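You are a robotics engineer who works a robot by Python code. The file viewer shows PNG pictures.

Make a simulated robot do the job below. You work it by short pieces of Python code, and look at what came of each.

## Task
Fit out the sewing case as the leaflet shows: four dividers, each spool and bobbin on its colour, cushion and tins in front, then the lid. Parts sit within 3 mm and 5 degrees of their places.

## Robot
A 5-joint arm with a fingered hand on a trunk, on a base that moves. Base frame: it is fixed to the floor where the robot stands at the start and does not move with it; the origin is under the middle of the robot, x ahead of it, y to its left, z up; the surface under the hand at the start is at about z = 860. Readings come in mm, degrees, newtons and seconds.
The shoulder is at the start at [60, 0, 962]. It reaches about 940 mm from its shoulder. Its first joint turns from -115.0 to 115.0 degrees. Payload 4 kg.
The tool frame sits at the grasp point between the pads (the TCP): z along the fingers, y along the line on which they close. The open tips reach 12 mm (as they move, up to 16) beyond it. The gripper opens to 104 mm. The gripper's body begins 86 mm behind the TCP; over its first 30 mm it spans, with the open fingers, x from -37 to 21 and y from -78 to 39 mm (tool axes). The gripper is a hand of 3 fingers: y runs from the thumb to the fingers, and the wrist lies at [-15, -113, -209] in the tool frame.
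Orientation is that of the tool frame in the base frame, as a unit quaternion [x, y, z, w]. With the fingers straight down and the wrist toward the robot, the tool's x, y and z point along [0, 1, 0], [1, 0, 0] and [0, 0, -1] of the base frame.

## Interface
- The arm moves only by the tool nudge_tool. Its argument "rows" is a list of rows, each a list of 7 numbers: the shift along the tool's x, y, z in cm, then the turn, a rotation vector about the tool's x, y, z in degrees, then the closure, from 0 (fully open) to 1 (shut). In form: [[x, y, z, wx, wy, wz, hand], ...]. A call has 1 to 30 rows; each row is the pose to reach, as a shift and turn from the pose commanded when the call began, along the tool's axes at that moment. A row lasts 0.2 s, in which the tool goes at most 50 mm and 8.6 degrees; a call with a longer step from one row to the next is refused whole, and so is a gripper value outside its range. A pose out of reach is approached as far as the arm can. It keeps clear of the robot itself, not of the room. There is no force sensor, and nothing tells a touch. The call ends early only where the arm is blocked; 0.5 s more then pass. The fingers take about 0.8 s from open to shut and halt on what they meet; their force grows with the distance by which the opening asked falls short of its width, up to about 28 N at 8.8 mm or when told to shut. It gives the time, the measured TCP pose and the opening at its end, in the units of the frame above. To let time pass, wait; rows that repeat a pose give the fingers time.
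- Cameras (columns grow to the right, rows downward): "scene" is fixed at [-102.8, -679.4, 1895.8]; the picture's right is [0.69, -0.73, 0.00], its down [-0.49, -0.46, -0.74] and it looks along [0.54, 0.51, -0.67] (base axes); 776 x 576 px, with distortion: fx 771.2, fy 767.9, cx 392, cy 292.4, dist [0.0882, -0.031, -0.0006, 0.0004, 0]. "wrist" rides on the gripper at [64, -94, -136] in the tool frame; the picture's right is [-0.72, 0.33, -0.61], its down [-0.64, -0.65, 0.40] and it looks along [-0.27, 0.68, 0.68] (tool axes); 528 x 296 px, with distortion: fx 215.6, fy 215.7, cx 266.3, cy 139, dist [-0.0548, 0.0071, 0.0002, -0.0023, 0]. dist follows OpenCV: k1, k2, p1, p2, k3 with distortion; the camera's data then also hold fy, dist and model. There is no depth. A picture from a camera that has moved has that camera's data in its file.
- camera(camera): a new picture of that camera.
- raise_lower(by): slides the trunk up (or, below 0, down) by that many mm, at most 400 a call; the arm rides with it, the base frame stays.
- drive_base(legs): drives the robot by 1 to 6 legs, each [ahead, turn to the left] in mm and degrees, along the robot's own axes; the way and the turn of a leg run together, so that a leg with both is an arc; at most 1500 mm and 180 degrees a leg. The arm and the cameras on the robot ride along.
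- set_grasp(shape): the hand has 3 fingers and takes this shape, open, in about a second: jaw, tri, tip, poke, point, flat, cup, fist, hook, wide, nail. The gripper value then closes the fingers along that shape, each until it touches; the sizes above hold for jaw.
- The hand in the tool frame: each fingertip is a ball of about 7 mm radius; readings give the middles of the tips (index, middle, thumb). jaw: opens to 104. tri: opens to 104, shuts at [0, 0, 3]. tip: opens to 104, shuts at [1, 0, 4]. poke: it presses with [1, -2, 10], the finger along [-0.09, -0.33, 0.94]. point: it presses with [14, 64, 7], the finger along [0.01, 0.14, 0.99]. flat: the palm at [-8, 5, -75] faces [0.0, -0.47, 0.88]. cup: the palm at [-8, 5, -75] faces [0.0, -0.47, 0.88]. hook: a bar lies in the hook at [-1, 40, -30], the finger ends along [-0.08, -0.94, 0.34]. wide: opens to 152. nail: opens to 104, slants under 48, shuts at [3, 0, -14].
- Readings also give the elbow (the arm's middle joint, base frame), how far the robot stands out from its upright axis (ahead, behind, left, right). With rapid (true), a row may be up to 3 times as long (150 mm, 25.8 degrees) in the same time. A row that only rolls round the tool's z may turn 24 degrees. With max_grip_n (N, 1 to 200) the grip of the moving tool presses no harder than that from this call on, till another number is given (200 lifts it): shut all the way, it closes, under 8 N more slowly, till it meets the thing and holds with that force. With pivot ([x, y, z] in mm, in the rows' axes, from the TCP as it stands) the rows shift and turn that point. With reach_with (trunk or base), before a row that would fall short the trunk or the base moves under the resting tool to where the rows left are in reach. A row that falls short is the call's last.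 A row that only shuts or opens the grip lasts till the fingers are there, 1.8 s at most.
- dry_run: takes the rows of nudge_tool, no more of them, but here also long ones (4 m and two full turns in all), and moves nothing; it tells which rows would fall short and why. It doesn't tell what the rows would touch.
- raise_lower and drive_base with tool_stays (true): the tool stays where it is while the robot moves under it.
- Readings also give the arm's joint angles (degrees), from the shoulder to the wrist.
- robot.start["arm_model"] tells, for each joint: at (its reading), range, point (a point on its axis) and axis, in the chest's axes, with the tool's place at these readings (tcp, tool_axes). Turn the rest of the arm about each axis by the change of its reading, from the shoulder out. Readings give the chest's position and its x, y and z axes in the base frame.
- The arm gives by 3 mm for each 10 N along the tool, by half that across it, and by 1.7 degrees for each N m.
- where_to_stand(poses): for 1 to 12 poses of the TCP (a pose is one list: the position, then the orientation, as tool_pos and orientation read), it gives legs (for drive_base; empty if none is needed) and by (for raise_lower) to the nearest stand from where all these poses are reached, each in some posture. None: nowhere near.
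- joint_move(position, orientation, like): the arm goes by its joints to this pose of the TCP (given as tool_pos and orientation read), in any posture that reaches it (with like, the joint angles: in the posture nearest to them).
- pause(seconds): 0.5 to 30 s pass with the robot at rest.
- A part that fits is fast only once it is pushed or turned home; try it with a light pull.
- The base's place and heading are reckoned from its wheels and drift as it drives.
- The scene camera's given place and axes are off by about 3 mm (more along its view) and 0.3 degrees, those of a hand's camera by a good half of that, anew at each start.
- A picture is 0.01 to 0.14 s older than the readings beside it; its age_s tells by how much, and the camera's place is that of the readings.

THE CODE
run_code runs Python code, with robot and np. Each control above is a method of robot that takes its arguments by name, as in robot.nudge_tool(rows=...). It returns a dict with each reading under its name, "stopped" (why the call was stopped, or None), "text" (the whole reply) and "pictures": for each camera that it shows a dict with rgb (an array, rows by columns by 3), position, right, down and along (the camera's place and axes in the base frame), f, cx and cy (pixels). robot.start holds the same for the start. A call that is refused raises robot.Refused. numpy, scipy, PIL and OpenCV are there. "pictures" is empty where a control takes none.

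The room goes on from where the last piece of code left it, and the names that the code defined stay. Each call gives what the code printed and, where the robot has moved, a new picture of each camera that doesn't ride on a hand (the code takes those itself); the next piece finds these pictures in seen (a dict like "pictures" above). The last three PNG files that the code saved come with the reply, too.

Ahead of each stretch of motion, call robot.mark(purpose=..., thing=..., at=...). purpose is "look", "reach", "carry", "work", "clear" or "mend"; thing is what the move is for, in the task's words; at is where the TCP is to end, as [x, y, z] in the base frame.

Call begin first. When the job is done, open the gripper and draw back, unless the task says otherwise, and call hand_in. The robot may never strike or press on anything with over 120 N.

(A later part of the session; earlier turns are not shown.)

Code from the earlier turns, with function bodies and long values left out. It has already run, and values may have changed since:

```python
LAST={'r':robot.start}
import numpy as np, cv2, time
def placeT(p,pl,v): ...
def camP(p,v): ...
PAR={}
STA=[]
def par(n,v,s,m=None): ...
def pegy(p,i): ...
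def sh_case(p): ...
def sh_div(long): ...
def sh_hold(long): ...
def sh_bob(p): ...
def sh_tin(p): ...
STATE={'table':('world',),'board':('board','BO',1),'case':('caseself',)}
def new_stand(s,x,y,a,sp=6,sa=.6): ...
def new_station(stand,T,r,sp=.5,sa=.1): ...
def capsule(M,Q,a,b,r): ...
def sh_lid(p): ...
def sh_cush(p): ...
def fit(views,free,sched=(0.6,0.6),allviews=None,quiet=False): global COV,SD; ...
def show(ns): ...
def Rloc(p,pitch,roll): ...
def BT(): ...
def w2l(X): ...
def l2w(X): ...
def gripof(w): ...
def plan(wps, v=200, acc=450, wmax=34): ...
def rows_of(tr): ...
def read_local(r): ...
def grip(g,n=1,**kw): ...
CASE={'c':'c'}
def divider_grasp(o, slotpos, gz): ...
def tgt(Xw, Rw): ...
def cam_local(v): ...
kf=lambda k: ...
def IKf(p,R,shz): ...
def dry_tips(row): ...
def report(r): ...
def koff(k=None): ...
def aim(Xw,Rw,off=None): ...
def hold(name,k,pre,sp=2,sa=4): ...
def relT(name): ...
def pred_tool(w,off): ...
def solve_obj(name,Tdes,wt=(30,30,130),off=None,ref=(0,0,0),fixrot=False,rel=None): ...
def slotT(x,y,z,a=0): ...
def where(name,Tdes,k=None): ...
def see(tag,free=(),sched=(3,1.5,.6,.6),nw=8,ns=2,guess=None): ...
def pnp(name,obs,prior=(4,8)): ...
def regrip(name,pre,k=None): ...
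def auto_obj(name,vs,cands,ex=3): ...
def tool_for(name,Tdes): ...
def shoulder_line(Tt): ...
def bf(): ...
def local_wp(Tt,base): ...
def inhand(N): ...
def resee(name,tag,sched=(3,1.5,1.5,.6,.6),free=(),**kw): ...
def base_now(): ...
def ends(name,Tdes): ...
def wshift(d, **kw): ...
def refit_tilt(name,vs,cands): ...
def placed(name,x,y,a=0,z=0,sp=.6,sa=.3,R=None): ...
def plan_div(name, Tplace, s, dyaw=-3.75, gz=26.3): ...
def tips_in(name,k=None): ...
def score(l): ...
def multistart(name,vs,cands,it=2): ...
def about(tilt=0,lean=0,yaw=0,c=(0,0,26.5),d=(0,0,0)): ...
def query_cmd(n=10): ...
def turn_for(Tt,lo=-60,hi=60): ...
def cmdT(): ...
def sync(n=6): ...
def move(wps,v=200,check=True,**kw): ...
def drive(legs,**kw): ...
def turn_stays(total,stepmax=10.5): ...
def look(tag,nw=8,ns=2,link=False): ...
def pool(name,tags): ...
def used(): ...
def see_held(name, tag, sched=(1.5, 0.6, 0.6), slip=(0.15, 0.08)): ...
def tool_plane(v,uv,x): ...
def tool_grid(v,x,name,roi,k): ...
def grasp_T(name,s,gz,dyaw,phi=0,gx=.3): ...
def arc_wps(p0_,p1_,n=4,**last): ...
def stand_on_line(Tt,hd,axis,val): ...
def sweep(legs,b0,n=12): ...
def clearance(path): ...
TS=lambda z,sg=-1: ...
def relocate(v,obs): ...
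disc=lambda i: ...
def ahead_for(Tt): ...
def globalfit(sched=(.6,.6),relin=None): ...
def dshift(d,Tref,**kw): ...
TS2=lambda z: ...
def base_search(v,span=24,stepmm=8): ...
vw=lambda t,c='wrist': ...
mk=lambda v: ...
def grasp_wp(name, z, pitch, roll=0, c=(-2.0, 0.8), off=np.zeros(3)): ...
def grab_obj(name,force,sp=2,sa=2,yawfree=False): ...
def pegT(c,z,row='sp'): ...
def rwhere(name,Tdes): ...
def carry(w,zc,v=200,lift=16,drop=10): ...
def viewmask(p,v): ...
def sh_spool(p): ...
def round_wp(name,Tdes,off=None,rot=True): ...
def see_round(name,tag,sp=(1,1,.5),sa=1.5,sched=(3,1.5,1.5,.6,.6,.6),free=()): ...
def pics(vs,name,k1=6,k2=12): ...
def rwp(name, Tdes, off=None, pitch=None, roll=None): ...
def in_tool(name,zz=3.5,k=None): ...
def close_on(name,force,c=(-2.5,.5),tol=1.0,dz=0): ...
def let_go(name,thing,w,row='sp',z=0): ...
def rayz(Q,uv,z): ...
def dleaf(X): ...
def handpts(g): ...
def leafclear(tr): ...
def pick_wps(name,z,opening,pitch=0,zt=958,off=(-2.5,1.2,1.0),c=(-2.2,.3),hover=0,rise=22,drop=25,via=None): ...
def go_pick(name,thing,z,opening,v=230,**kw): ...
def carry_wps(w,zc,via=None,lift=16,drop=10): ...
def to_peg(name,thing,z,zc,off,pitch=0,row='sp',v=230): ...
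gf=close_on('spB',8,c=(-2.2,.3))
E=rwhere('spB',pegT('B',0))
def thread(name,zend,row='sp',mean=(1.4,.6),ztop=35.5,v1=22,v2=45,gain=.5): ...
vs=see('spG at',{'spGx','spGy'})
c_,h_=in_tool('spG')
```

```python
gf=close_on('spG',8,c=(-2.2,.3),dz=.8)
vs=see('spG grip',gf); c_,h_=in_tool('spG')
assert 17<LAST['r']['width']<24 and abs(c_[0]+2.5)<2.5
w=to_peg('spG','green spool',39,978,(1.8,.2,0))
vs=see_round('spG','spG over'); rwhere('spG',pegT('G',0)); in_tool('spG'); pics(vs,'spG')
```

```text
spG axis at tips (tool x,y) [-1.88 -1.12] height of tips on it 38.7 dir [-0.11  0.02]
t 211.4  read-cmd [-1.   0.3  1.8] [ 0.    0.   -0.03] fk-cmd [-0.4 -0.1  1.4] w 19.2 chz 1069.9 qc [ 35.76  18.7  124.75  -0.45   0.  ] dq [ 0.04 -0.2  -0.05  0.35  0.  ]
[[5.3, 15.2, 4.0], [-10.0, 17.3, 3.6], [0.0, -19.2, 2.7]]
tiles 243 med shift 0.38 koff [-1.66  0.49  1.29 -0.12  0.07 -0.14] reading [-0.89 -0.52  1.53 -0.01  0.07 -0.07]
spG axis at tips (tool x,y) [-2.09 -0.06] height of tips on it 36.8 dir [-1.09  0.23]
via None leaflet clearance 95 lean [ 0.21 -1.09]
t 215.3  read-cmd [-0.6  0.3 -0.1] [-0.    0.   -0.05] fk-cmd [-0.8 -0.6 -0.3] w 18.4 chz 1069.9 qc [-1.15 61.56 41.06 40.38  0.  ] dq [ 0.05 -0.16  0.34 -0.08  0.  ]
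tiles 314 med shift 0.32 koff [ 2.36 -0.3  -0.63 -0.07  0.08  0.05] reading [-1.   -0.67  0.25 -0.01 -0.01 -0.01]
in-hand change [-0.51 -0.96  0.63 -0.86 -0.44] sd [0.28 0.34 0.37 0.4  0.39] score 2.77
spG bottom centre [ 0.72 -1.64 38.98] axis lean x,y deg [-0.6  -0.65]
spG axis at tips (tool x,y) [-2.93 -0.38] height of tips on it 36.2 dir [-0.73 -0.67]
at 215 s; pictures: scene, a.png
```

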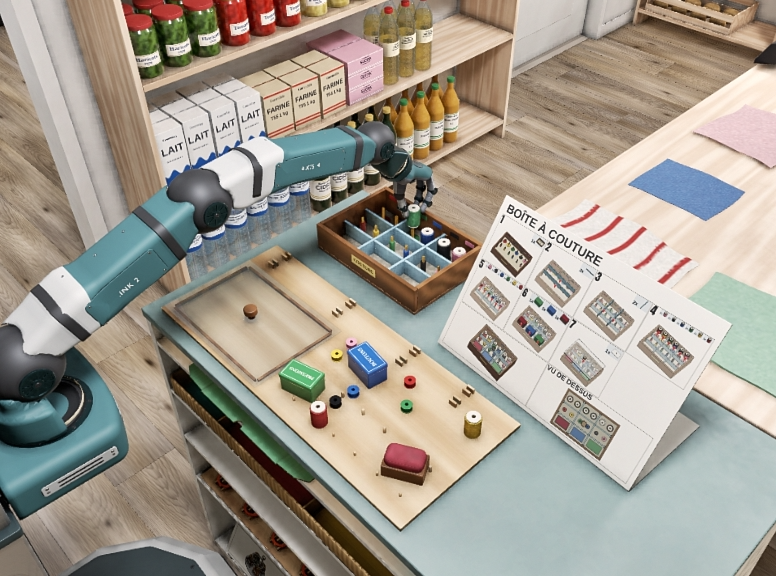

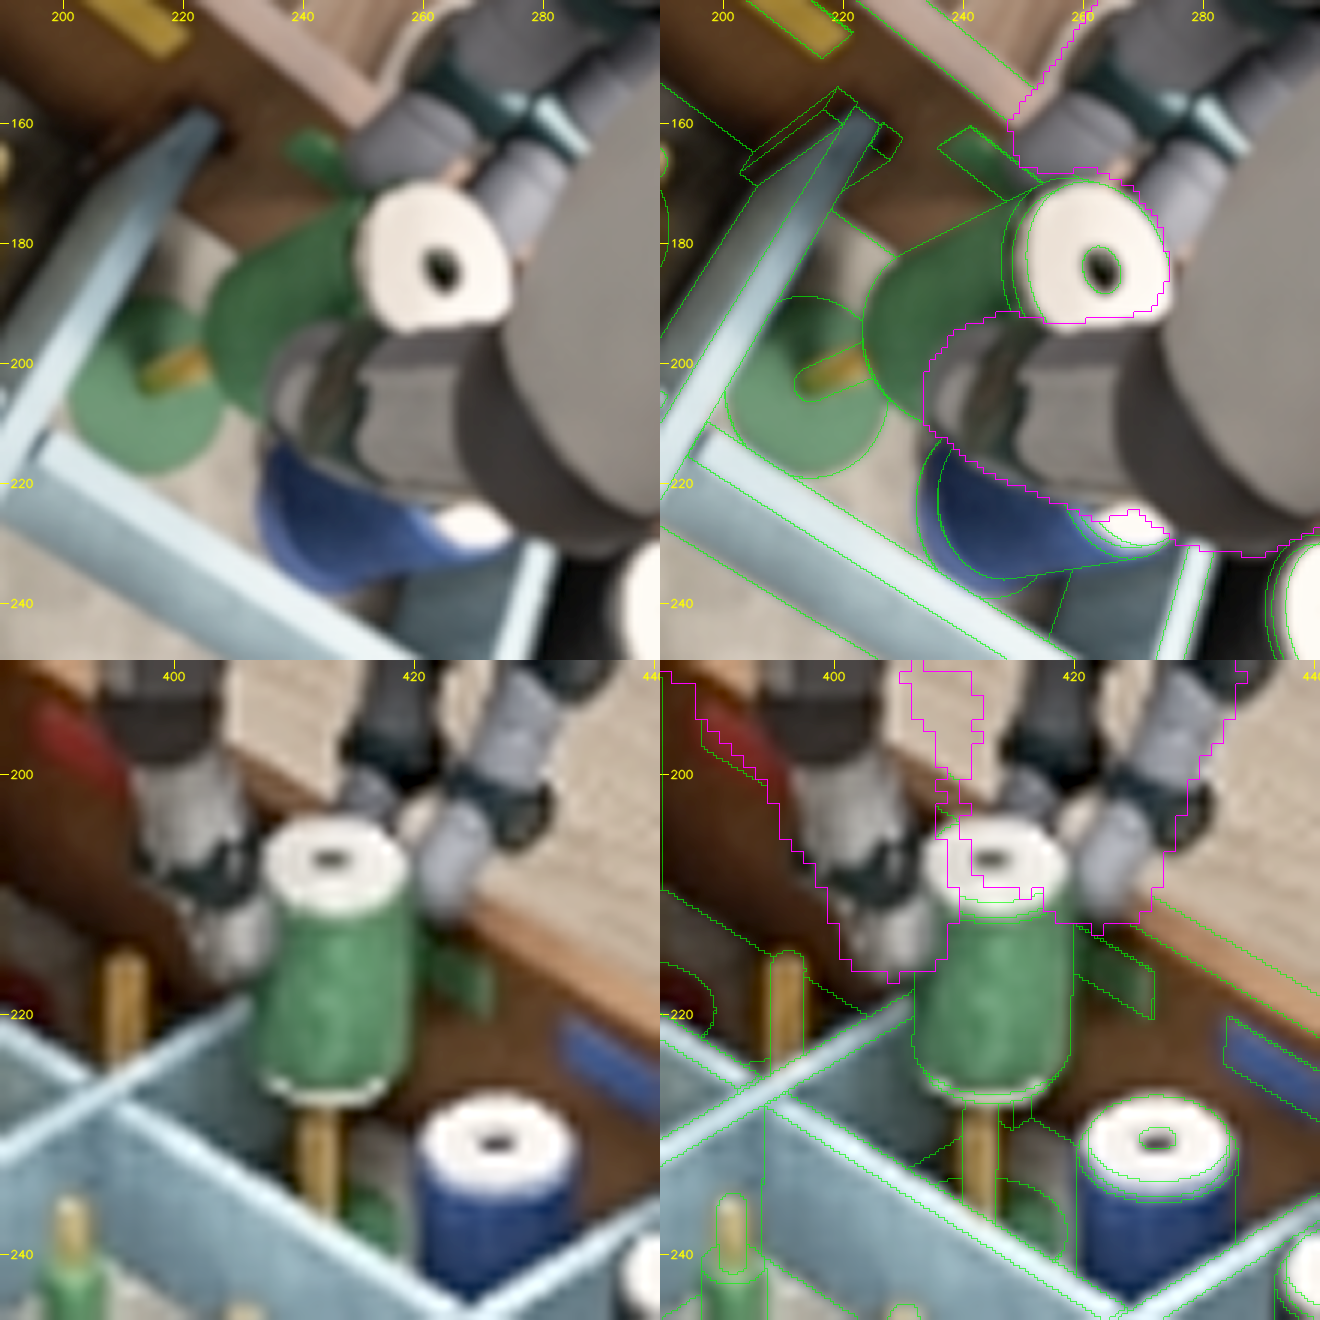

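```python
def seat_spool(n,thing):
    global vs
    thread(n,19.0,v1=20)
    vs=see_round(n,n+' on',sp=(.5,.5,1.5),sa=1); E=rwhere(n,pegT(n[2],0)); in_tool(n)
    if abs(E[2,3]-19.5)<2.5 and np.hypot(*E[:2,3])<2.2 and score(vs[0]['lin'])<3.2: vs=let_go(n,thing,27.5)
    pics(vs,n)
seat_spool('spG','green spool')
```

```text
correction [-0.24  1.19]
t 216.4  read-cmd [-1.   0.3  0.9] [ 0.01  0.01 -0.14] fk-cmd [-0.5  1.   1.1] w 18.4 chz 1070.0 qc [-1.24 62.42 42.7  37.89 -0.  ] dq [-0.06 -0.42  0.7  -0.49  0.1 ]
tiles 328 med shift 0.31 koff [ 1.89  0.31 -0.4  -0.01  0.01 -0.07] reading [-1.17  0.14  0.87  0.05 -0.15 -0.04]
in-hand change [-0.23 -0.09  0.29 -0.53  0.07] sd [0.23 0.32 0.45 0.48 0.33] score 2.72
spG bottom centre [-0.03 -0.   19.52] axis lean x,y deg [-0.96 -0.26]
spG axis at tips (tool x,y) [-2.86 -0.67] height of tips on it 35.9 dir [-0.29 -0.96]
t 217.9  read-cmd [-1.7 -0.2 -0.2] [ 0.01  0.03 -0.15] fk-cmd [-1.4 -0.4  0.6] w 25.8 chz 1069.9 qc [-1.24 62.41 42.69 37.9  -0.  ] dq [ 0.04 -0.61  1.11 -0.6   0.1 ]
[[4.5, 19.1, 4.7], [-12.6, 19.7, 4.0], [0.2, -22.9, 3.0]]
tiles 327 med shift 0.33 koff [ 0.65 -0.2  -0.07  0.07  0.01 -0.09] reading [-1.72 -0.52  0.49  0.07 -0.12 -0.1 ]
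pspG_0 0.29(0.42), pspG_1 0.37(0.40), pspG_2 0.09(0.28), pspG_3 -0.30(0.53), pspG_4 -0.29(0.53), pspG_5 0.07(0.99)
score 2.74
at 218 s; pictures: scene, a.png
```

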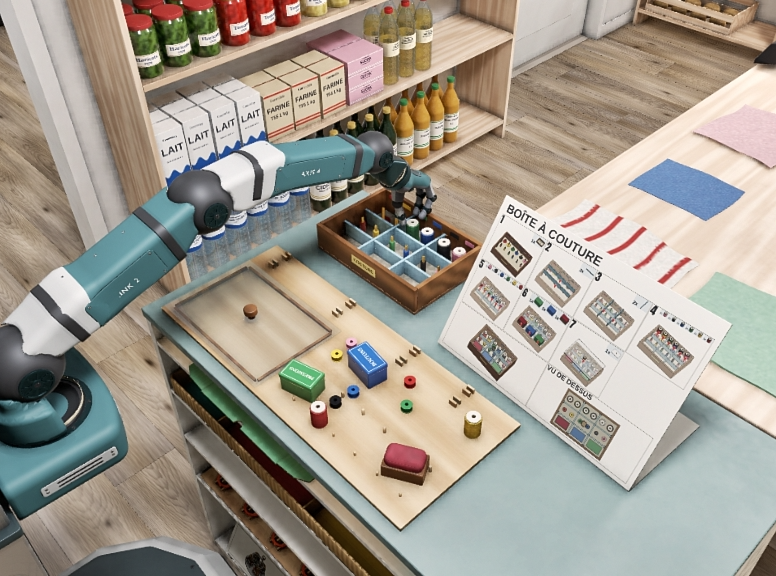

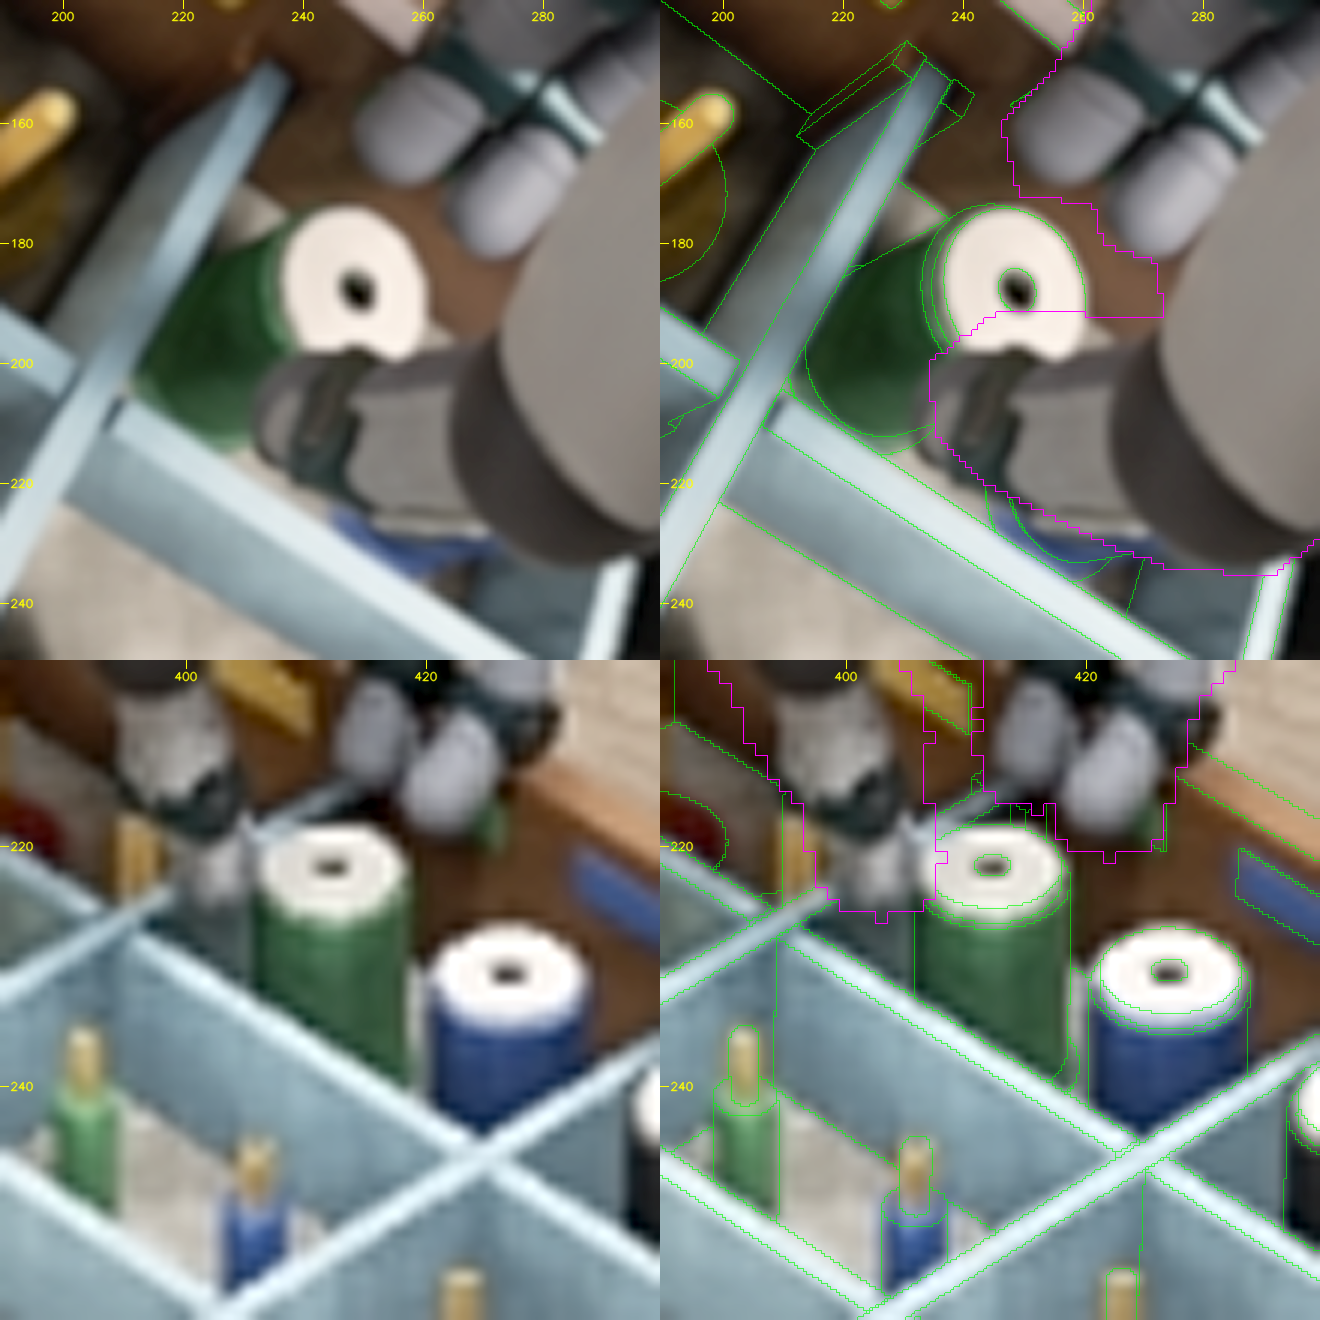

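```python
w=go_pick('spY','yellow spool',37.5,41,off=(-2.3,1.4,1.1))
vs=see('spY at',{'spYx','spYy'}); c_,h_=in_tool('spY'); show(['spYx','spYy']); print(score(vs[0]['lin'])); pics(vs,'spY')
```

```text
via (640, 25) leaflet clearance 55
t 222.2  read-cmd [-3.   2.1 -2. ] [0.05 0.15 0.02] fk-cmd [-1.   2.1 -1.2] w 38.7 chz 1068.6 qc [40.36 39.2  89.1  14.7   0.  ] dq [-0.06 -0.2   0.6  -0.4   0.1 ]
tiles 88 med shift 0.42 koff [-3.12  1.65 -0.37 -0.04  0.32 -0.15] reading [-2.12  2.01 -1.2   0.03  0.01 -0.05]
spY axis at tips (tool x,y) [-1.84  1.08] height of tips on it 36.0 dir [-0.24 -0.21]
spYx 555.97(0.05), spYy -238.49(0.07)
2.732536214810763
at 222 s; pictures: scene, a.png
```

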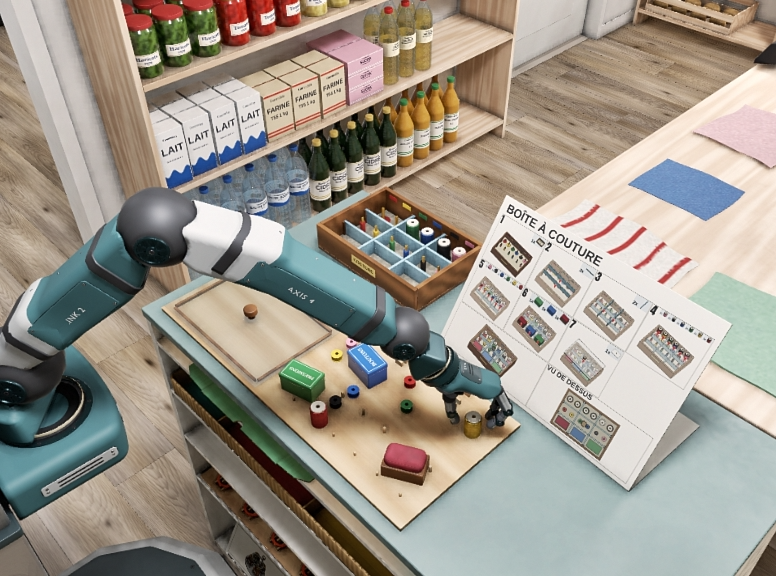

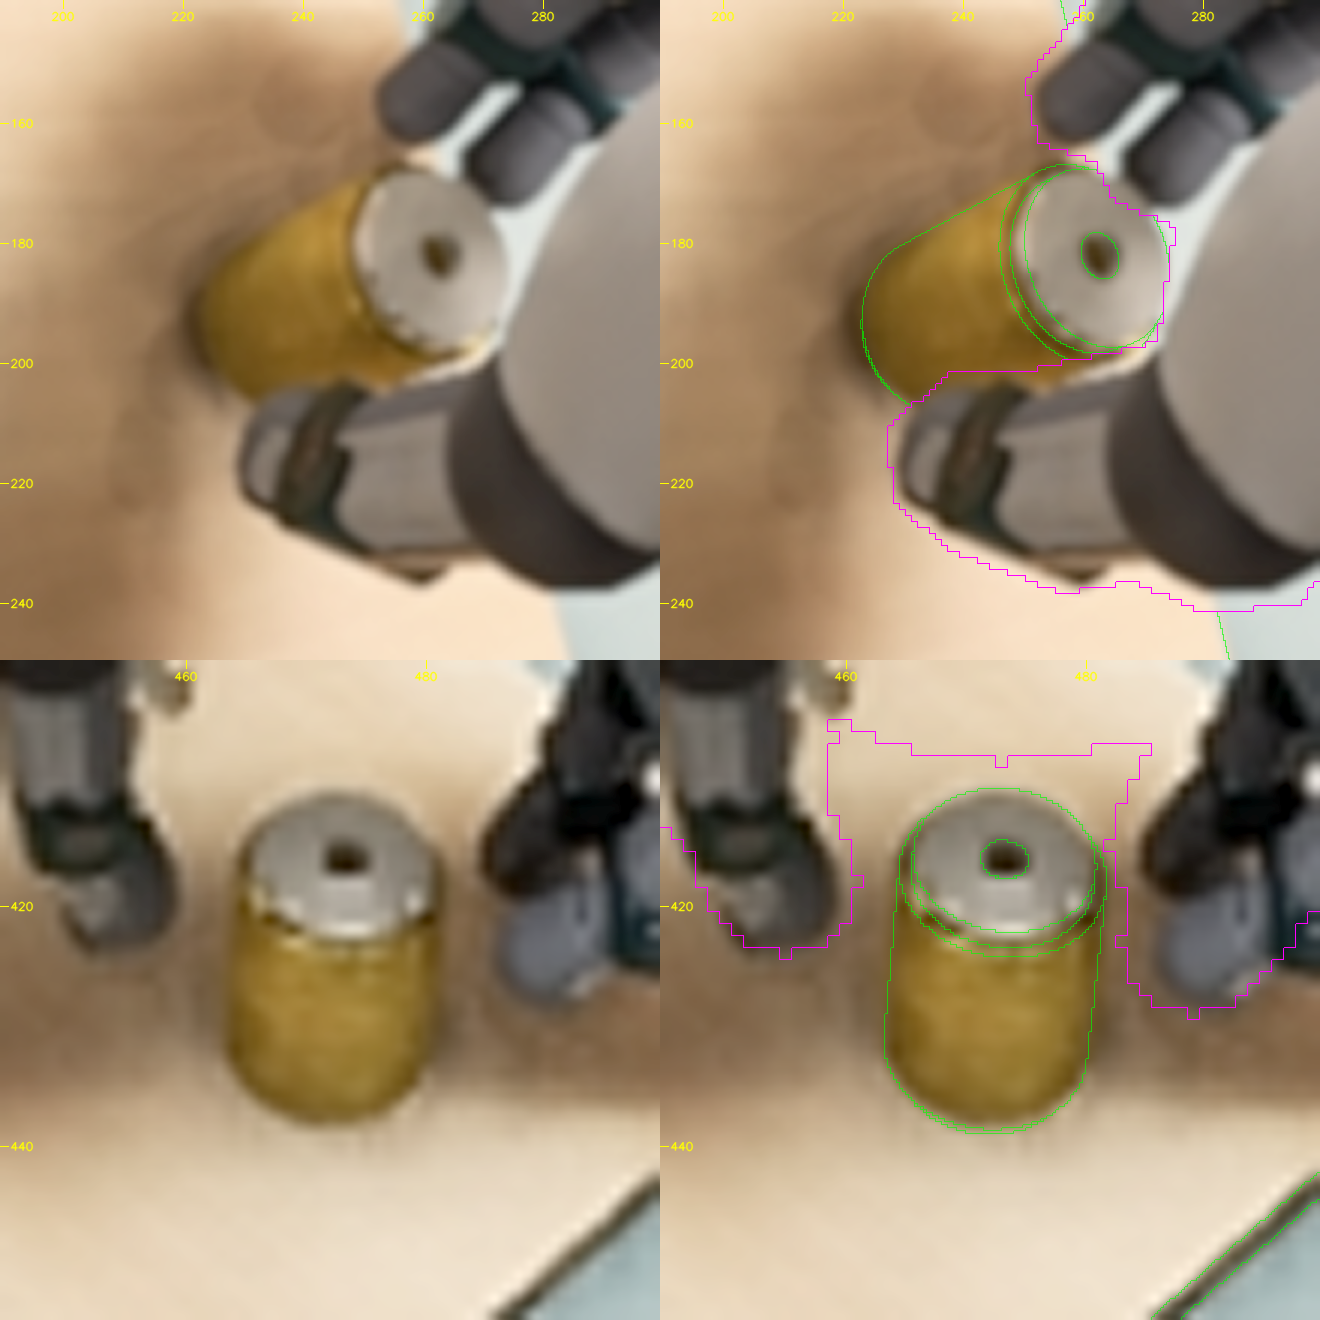

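```python
gf=close_on('spY',8,c=(-2.2,.3),dz=-1.2)
vs=see('spY grip',gf); c_,h_=in_tool('spY')
assert 17<LAST['r']['width']<24 and abs(c_[0]+2.5)<2.5
w=to_peg('spY','yellow spool',39,978,(2.2,-.4,0))
vs=see_round('spY','spY over'); rwhere('spY',pegT('Y',0)); in_tool('spY'); pics(vs,'spY')
```

```text
spY axis at tips (tool x,y) [-1.84  1.08] height of tips on it 36.0 dir [-0.24 -0.21]
t 224.1  read-cmd [-3.5  1.9 -0.5] [-0.    0.26 -0.02] fk-cmd [-1.9  0.7 -0.8] w 19.3 chz 1068.6 qc [40.33 39.2  88.86 14.94  0.  ] dq [ 0.07 -0.2   0.54 -0.34  0.  ]
[[6.2, 15.4, 4.8], [-10.3, 16.8, 4.4], [-0.1, -18.8, 3.2]]
tiles 86 med shift 0.40 koff [-3.73  0.35  0.27 -0.07  0.29 -0.19] reading [-2.54  0.71 -0.31  0.03  0.01 -0.14]
spY axis at tips (tool x,y) [-1.57  0.02] height of tips on it 37.4 dir [-0.57  0.83]
via (640, 25) leaflet clearance 84 lean [ 0.86 -0.53]
t 228.4  read-cmd [-3.2  2.2  1.6] [ 0.08  0.09 -0.02] fk-cmd [-3.1  1.7  0.2] w 19.6 chz 1068.6 qc [-4.77 62.03 39.86 41.11  0.  ] dq [-0.13 -1.03  1.94 -0.91  0.1 ]
tiles 236 med shift 0.30 koff [ 0.11  1.29  0.84 -0.02  0.17 -0.02] reading [-3.52  1.52  1.16  0.04 -0.03  0.03]
in-hand change [-0.63  0.35  0.63  0.13  1.08] sd [0.23 0.29 0.34 0.49 0.33] score 2.75
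spY bottom centre [-2.81  1.51 40.48] axis lean x,y deg [1.84 0.21]
spY axis at tips (tool x,y) [-1.34 -0.13] height of tips on it 36.8 dir [0.12 1.67]
at 228 s; pictures: scene, a.png
```

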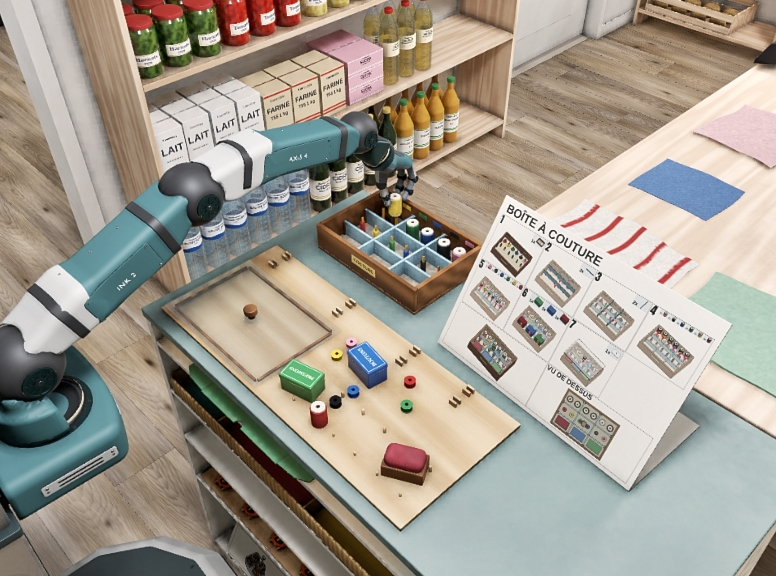

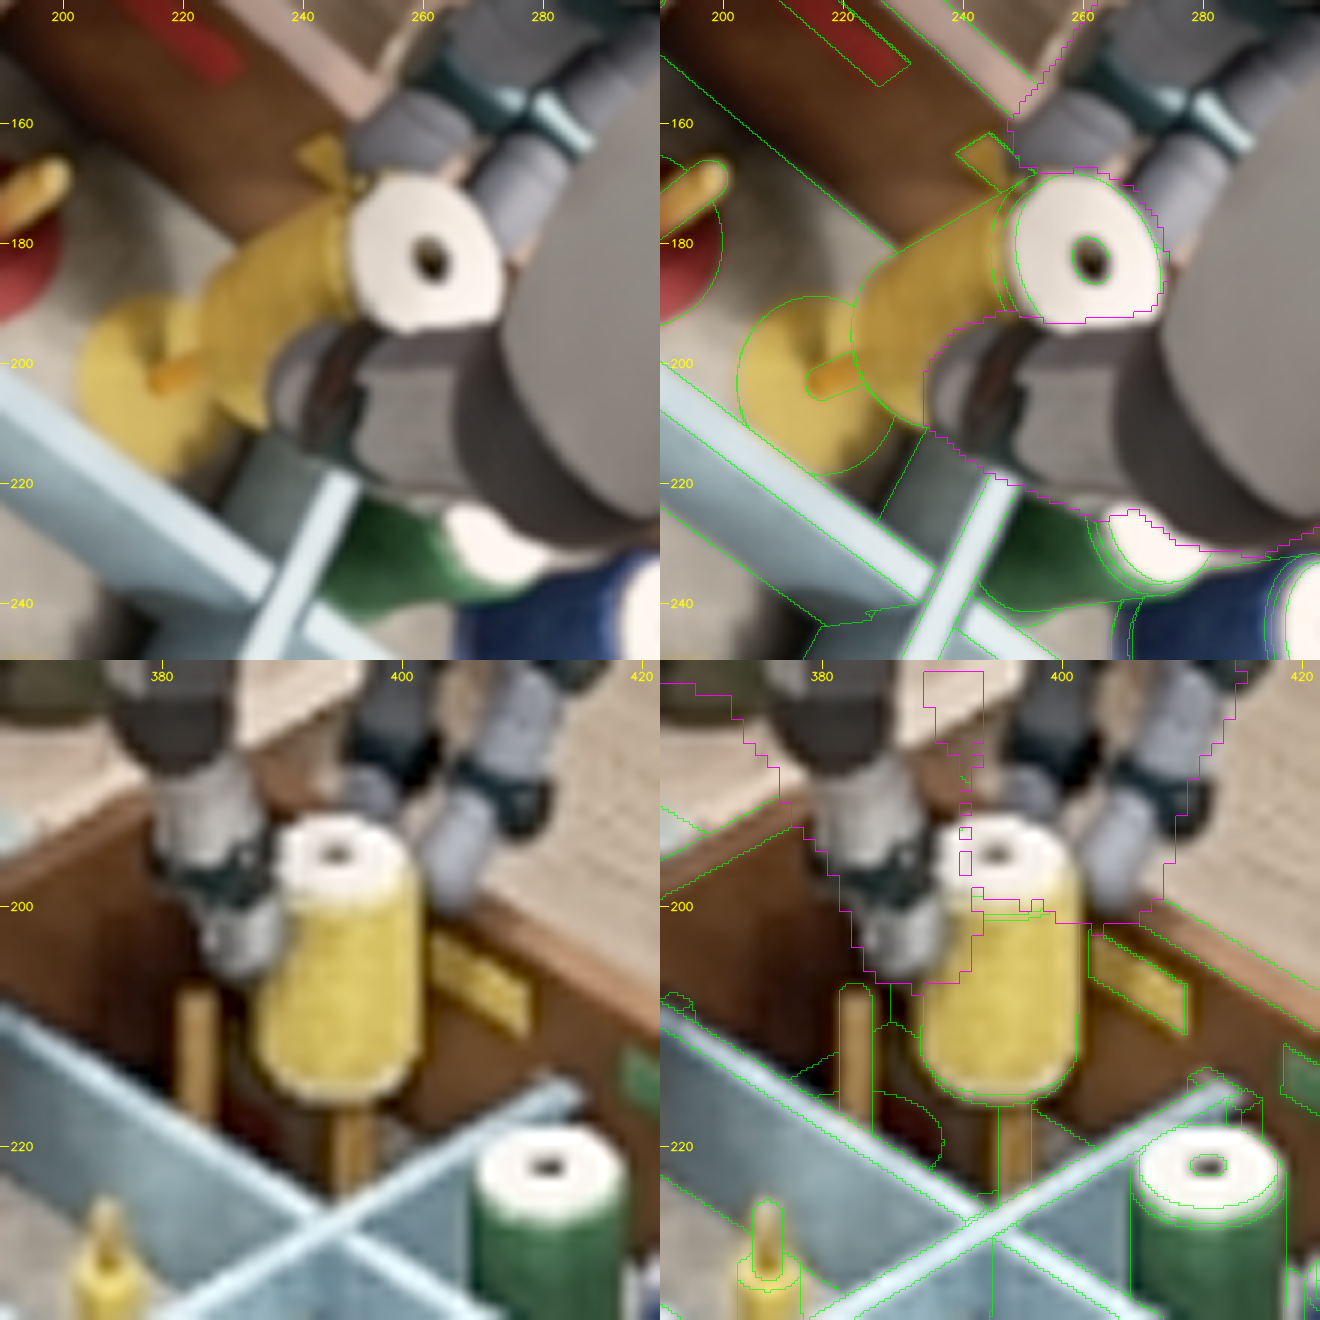

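```python
def seat_spool(n,thing,**kw):
    global vs
    c_,h_=in_tool(n); ze=55.2-h_
    thread(n,ze,v1=18,**kw)
    vs=see_round(n,n+' on',sp=(.5,.5,1.5),sa=1); E=rwhere(n,pegT(n[2],0)); in_tool(n)
    if abs(E[2,3]-ze)<2.5 and np.hypot(*E[:2,3])<2.2 and score(vs[0]['lin'])<3.2: vs=let_go(n,thing,27.5)
    pics(vs,n)
seat_spool('spY','yellow spool',gain=.35)
```

```text
spY axis at tips (tool x,y) [-1.34 -0.13] height of tips on it 36.8 dir [0.12 1.67]
correction [ 2.36 -1.27]
t 229.7  read-cmd [-0.6  1.5  2.1] [-0.06 -0.05  0.07] fk-cmd [-1.3  0.4  2.6] w 19.2 chz 1070.2 qc [-4.67 63.88 40.17 38.95  0.  ] dq [-0.03 -0.68  0.93 -0.35 -0.1 ]
tiles 249 med shift 0.33 koff [ 1.24  0.77  1.86 -0.07  0.02  0.05] reading [-1.12  0.19  2.44 -0.06 -0.14  0.13]
in-hand change [-0.09 -0.09  0.62 -0.84 -0.17] sd [0.3  0.37 0.52 0.48 0.41] score 2.77
spY bottom centre [ 0.78 -0.48 20.07] axis lean x,y deg [0.95 0.7 ]
spY axis at tips (tool x,y) [-1.17 -0.58] height of tips on it 36.1 dir [0.58 0.95]
t 231.2  read-cmd [-2.  -1.9  1.9] [-0.14 -0.13  0.08] fk-cmd [-2.2  0.3  2.4] w 25.4 chz 1070.2 qc [-4.67 63.88 40.17 38.95  0.  ] dq [-0.03 -0.98  1.53 -0.65 -0.1 ]
[[5.6, 20.3, 5.3], [-11.4, 18.7, 2.9], [-0.5, -22.6, 3.1]]
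tiles 250 med shift 0.34 koff [ 0.29  0.39  1.7  -0.03 -0.05  0.07] reading [-2.12 -0.68  2.24 -0.07 -0.19  0.08]
pspY_0 0.53(0.44), pspY_1 -0.04(0.42), pspY_2 0.29(0.25), pspY_3 -0.10(0.60), pspY_4 -0.40(0.56), pspY_5 -0.03(0.99)
score 2.82
at 231 s; pictures: scene, a.png
```

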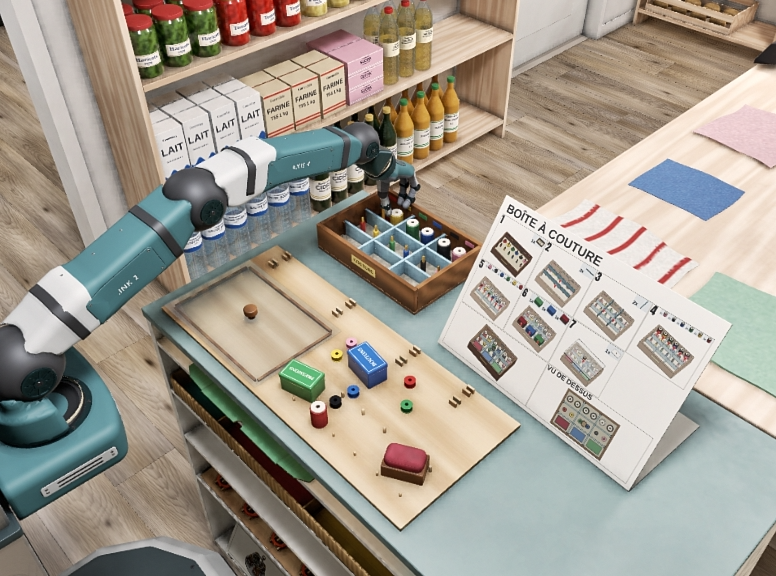

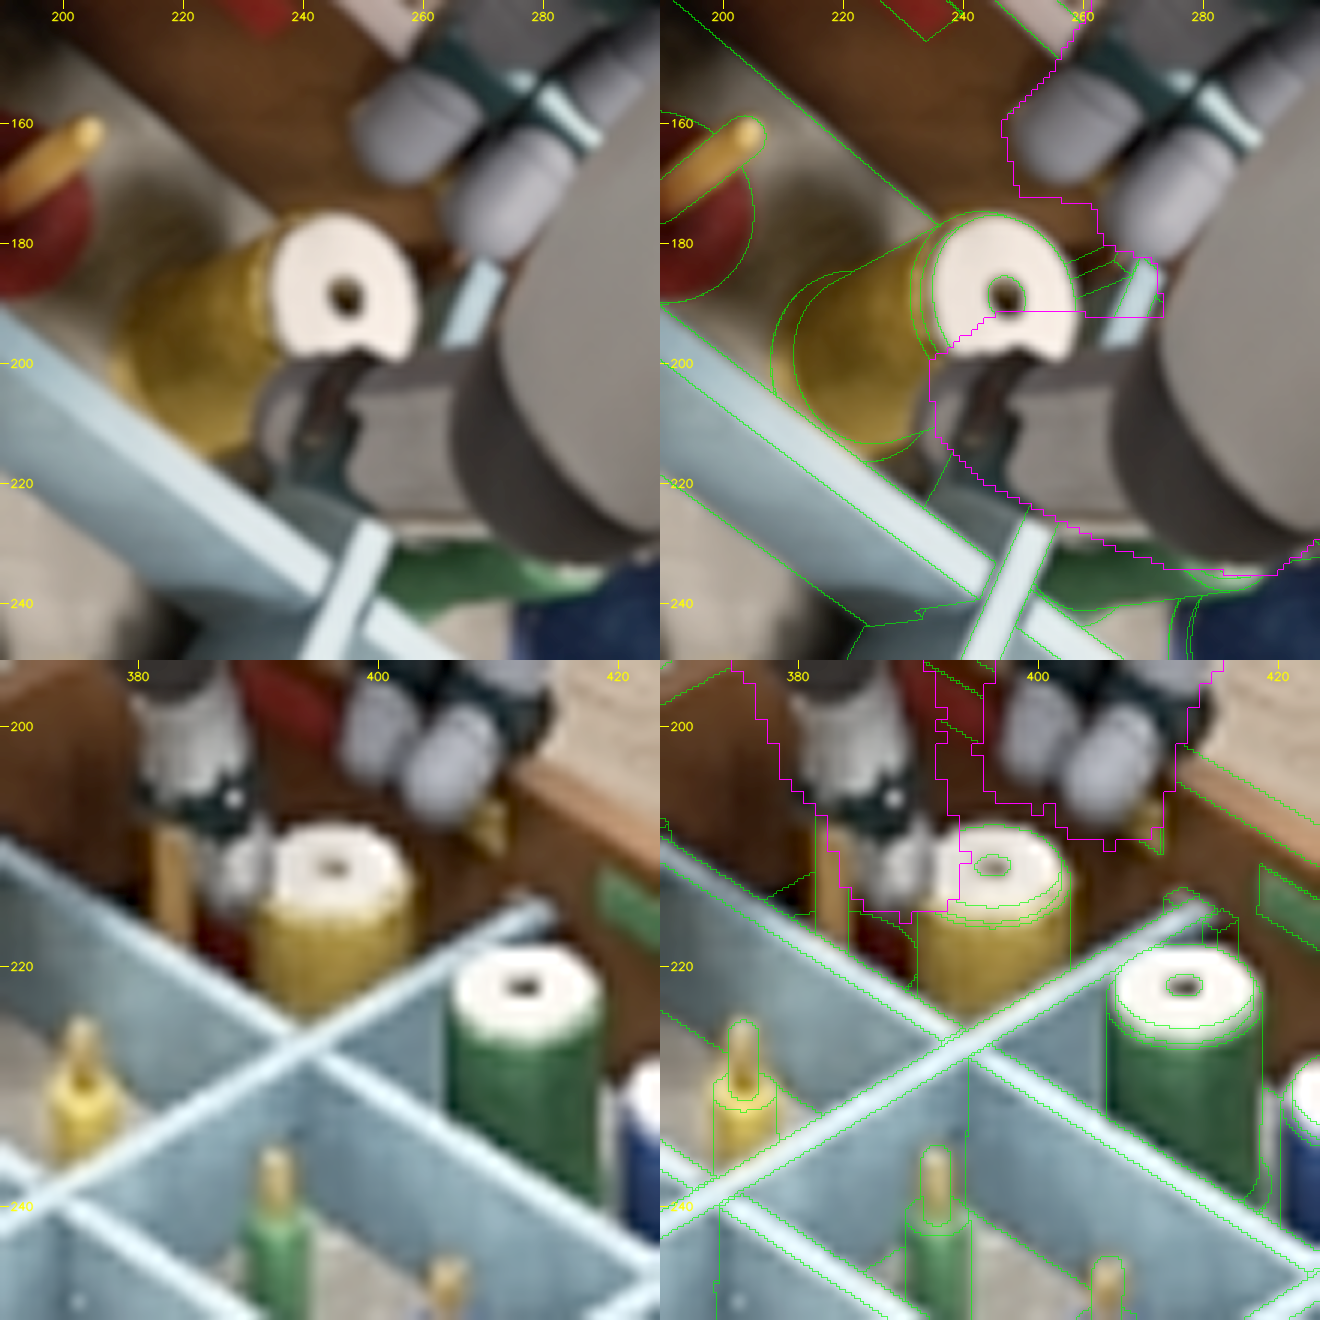

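```python
w=go_pick('spR','red spool',37.5,41,off=(-2.8,1.1,1.3))
vs=see('spR at',{'spRx','spRy'}); c_,h_=in_tool('spR'); show(['spRx','spRy']); print(score(vs[0]['lin'])); pics(vs,'spR')
```

```text
via None leaflet clearance 137
t 235.5  read-cmd [-2.6  0.8  0.1] [-0.1  -0.06 -0.17] fk-cmd [-1.   1.2  0.3] w 37.7 chz 1069.1 qc [ 36.53   7.26 141.46  -5.72  -0.  ] dq [-0.03 -0.26  0.34 -0.18  0.  ]
tiles 280 med shift 0.47 koff [-2.54  1.96  1.51 -0.14  0.24 -0.02] reading [-1.69  0.9   0.46 -0.11 -0.1   0.03]
spR axis at tips (tool x,y) [-3.27  0.73] height of tips on it 37.7 dir [-0.25 -0.11]
spRx 400.70(0.11), spRy -39.85(0.11)
3.0766145396323674
at 236 s; pictures: scene, a.png
```

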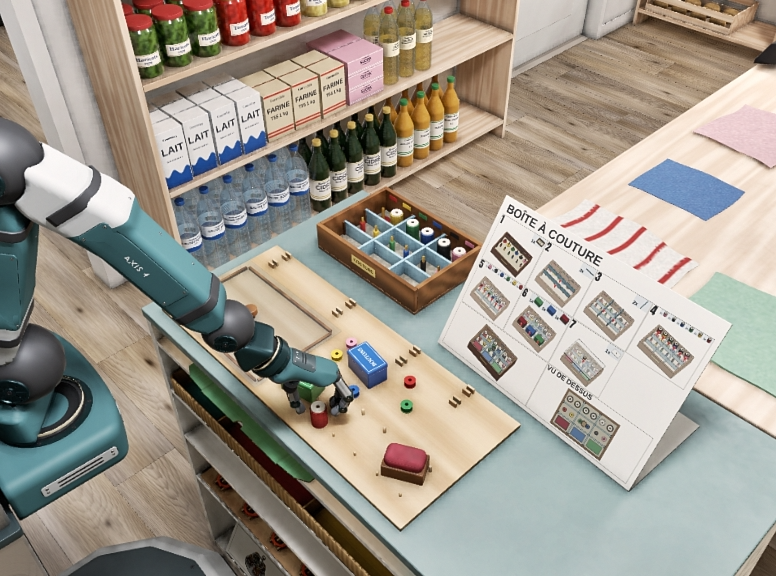

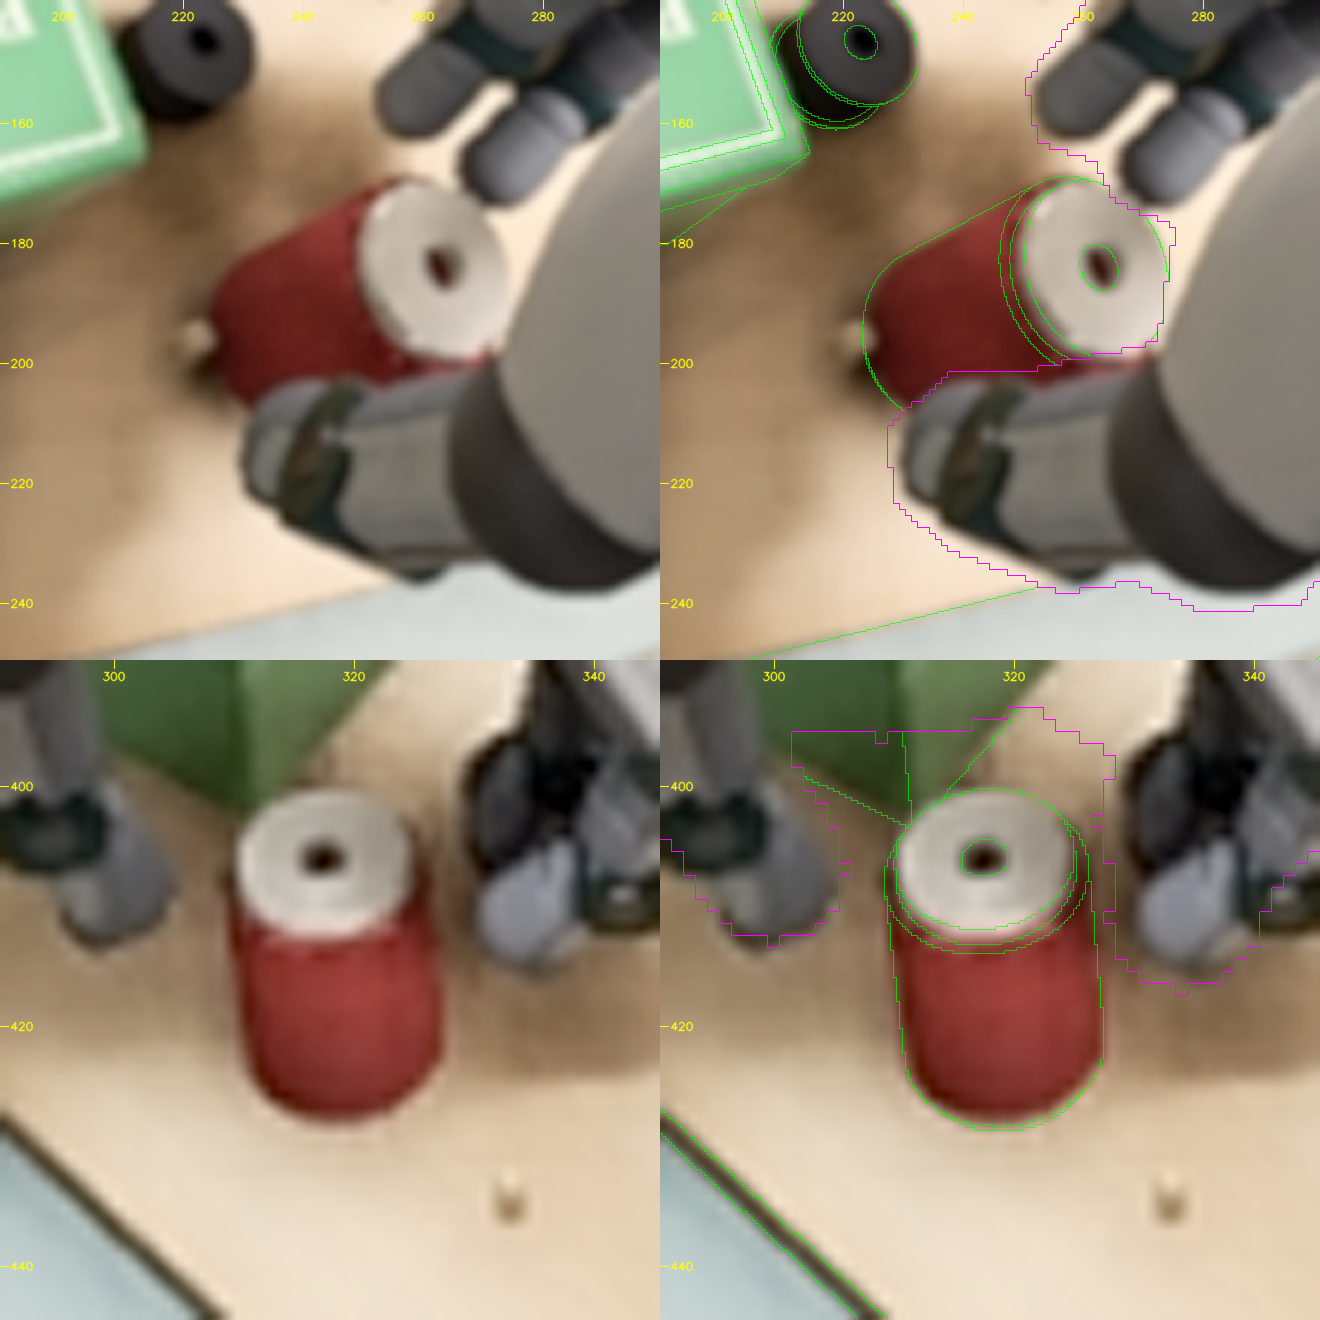

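```python
gf=close_on('spR',8,c=(-2.2,.3))
vs=see('spR grip',gf); c_,h_=in_tool('spR')
assert 17<LAST['r']['width']<24 and abs(c_[0]+2.5)<2.5
w=to_peg('spR','red spool',39,978,(1.5,.2,.3))
vs=see_round('spR','spR over'); rwhere('spR',pegT('R',0)); in_tool('spR'); pics(vs,'spR')
```

```text
spR axis at tips (tool x,y) [-3.27  0.73] height of tips on it 37.7 dir [-0.25 -0.11]
t 237.0  read-cmd [-1.7  1.7 -0.7] [-0.16  0.05 -0.03] fk-cmd [-1.1  1.6 -0.2] w 19.1 chz 1069.1 qc [ 36.68   7.31 141.39  -5.7    0.  ] dq [-0.08 -0.21  0.41 -0.3  -0.1 ]
[[6.3, 14.2, 3.5], [-10.9, 17.1, 3.4], [0.3, -20.6, 3.4]]
tiles 275 med shift 0.46 koff [-2.94  2.2   1.55 -0.22  0.3   0.1 ] reading [-1.42  1.28  0.16 -0.14 -0.08  0.17]
spR axis at tips (tool x,y) [-2.96 -0.6 ] height of tips on it 36.9 dir [-1.11  0.38]
via None leaflet clearance 170 lean [ 0.49 -1.06]
t 241.3  read-cmd [-0.1  1.2  0.2] [ 0.17  0.01 -0.11] fk-cmd [0.5 1.  0.6] w 17.5 chz 1069.1 qc [-7.86 63.9  36.53 42.57 -0.  ] dq [-0.04  0.1  -0.23  0.03  0.3 ]
tiles 168 med shift 0.37 koff [ 3.61  1.81 -0.61  0.04  0.03 -0.29] reading [ 0.36  0.75  0.72  0.2  -0.03 -0.23]
in-hand change [-0.32 -1.3   1.21 -1.94 -1.36] sd [0.3  0.29 0.33 0.37 0.42] score 2.88
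spR bottom centre [ 2.88  0.43 39.27] axis lean x,y deg [-1.83 -0.79]
spR axis at tips (tool x,y) [-3.81 -1.41] height of tips on it 35.7 dir [-0.56 -1.92]
at 241 s; pictures: scene, a.png
```

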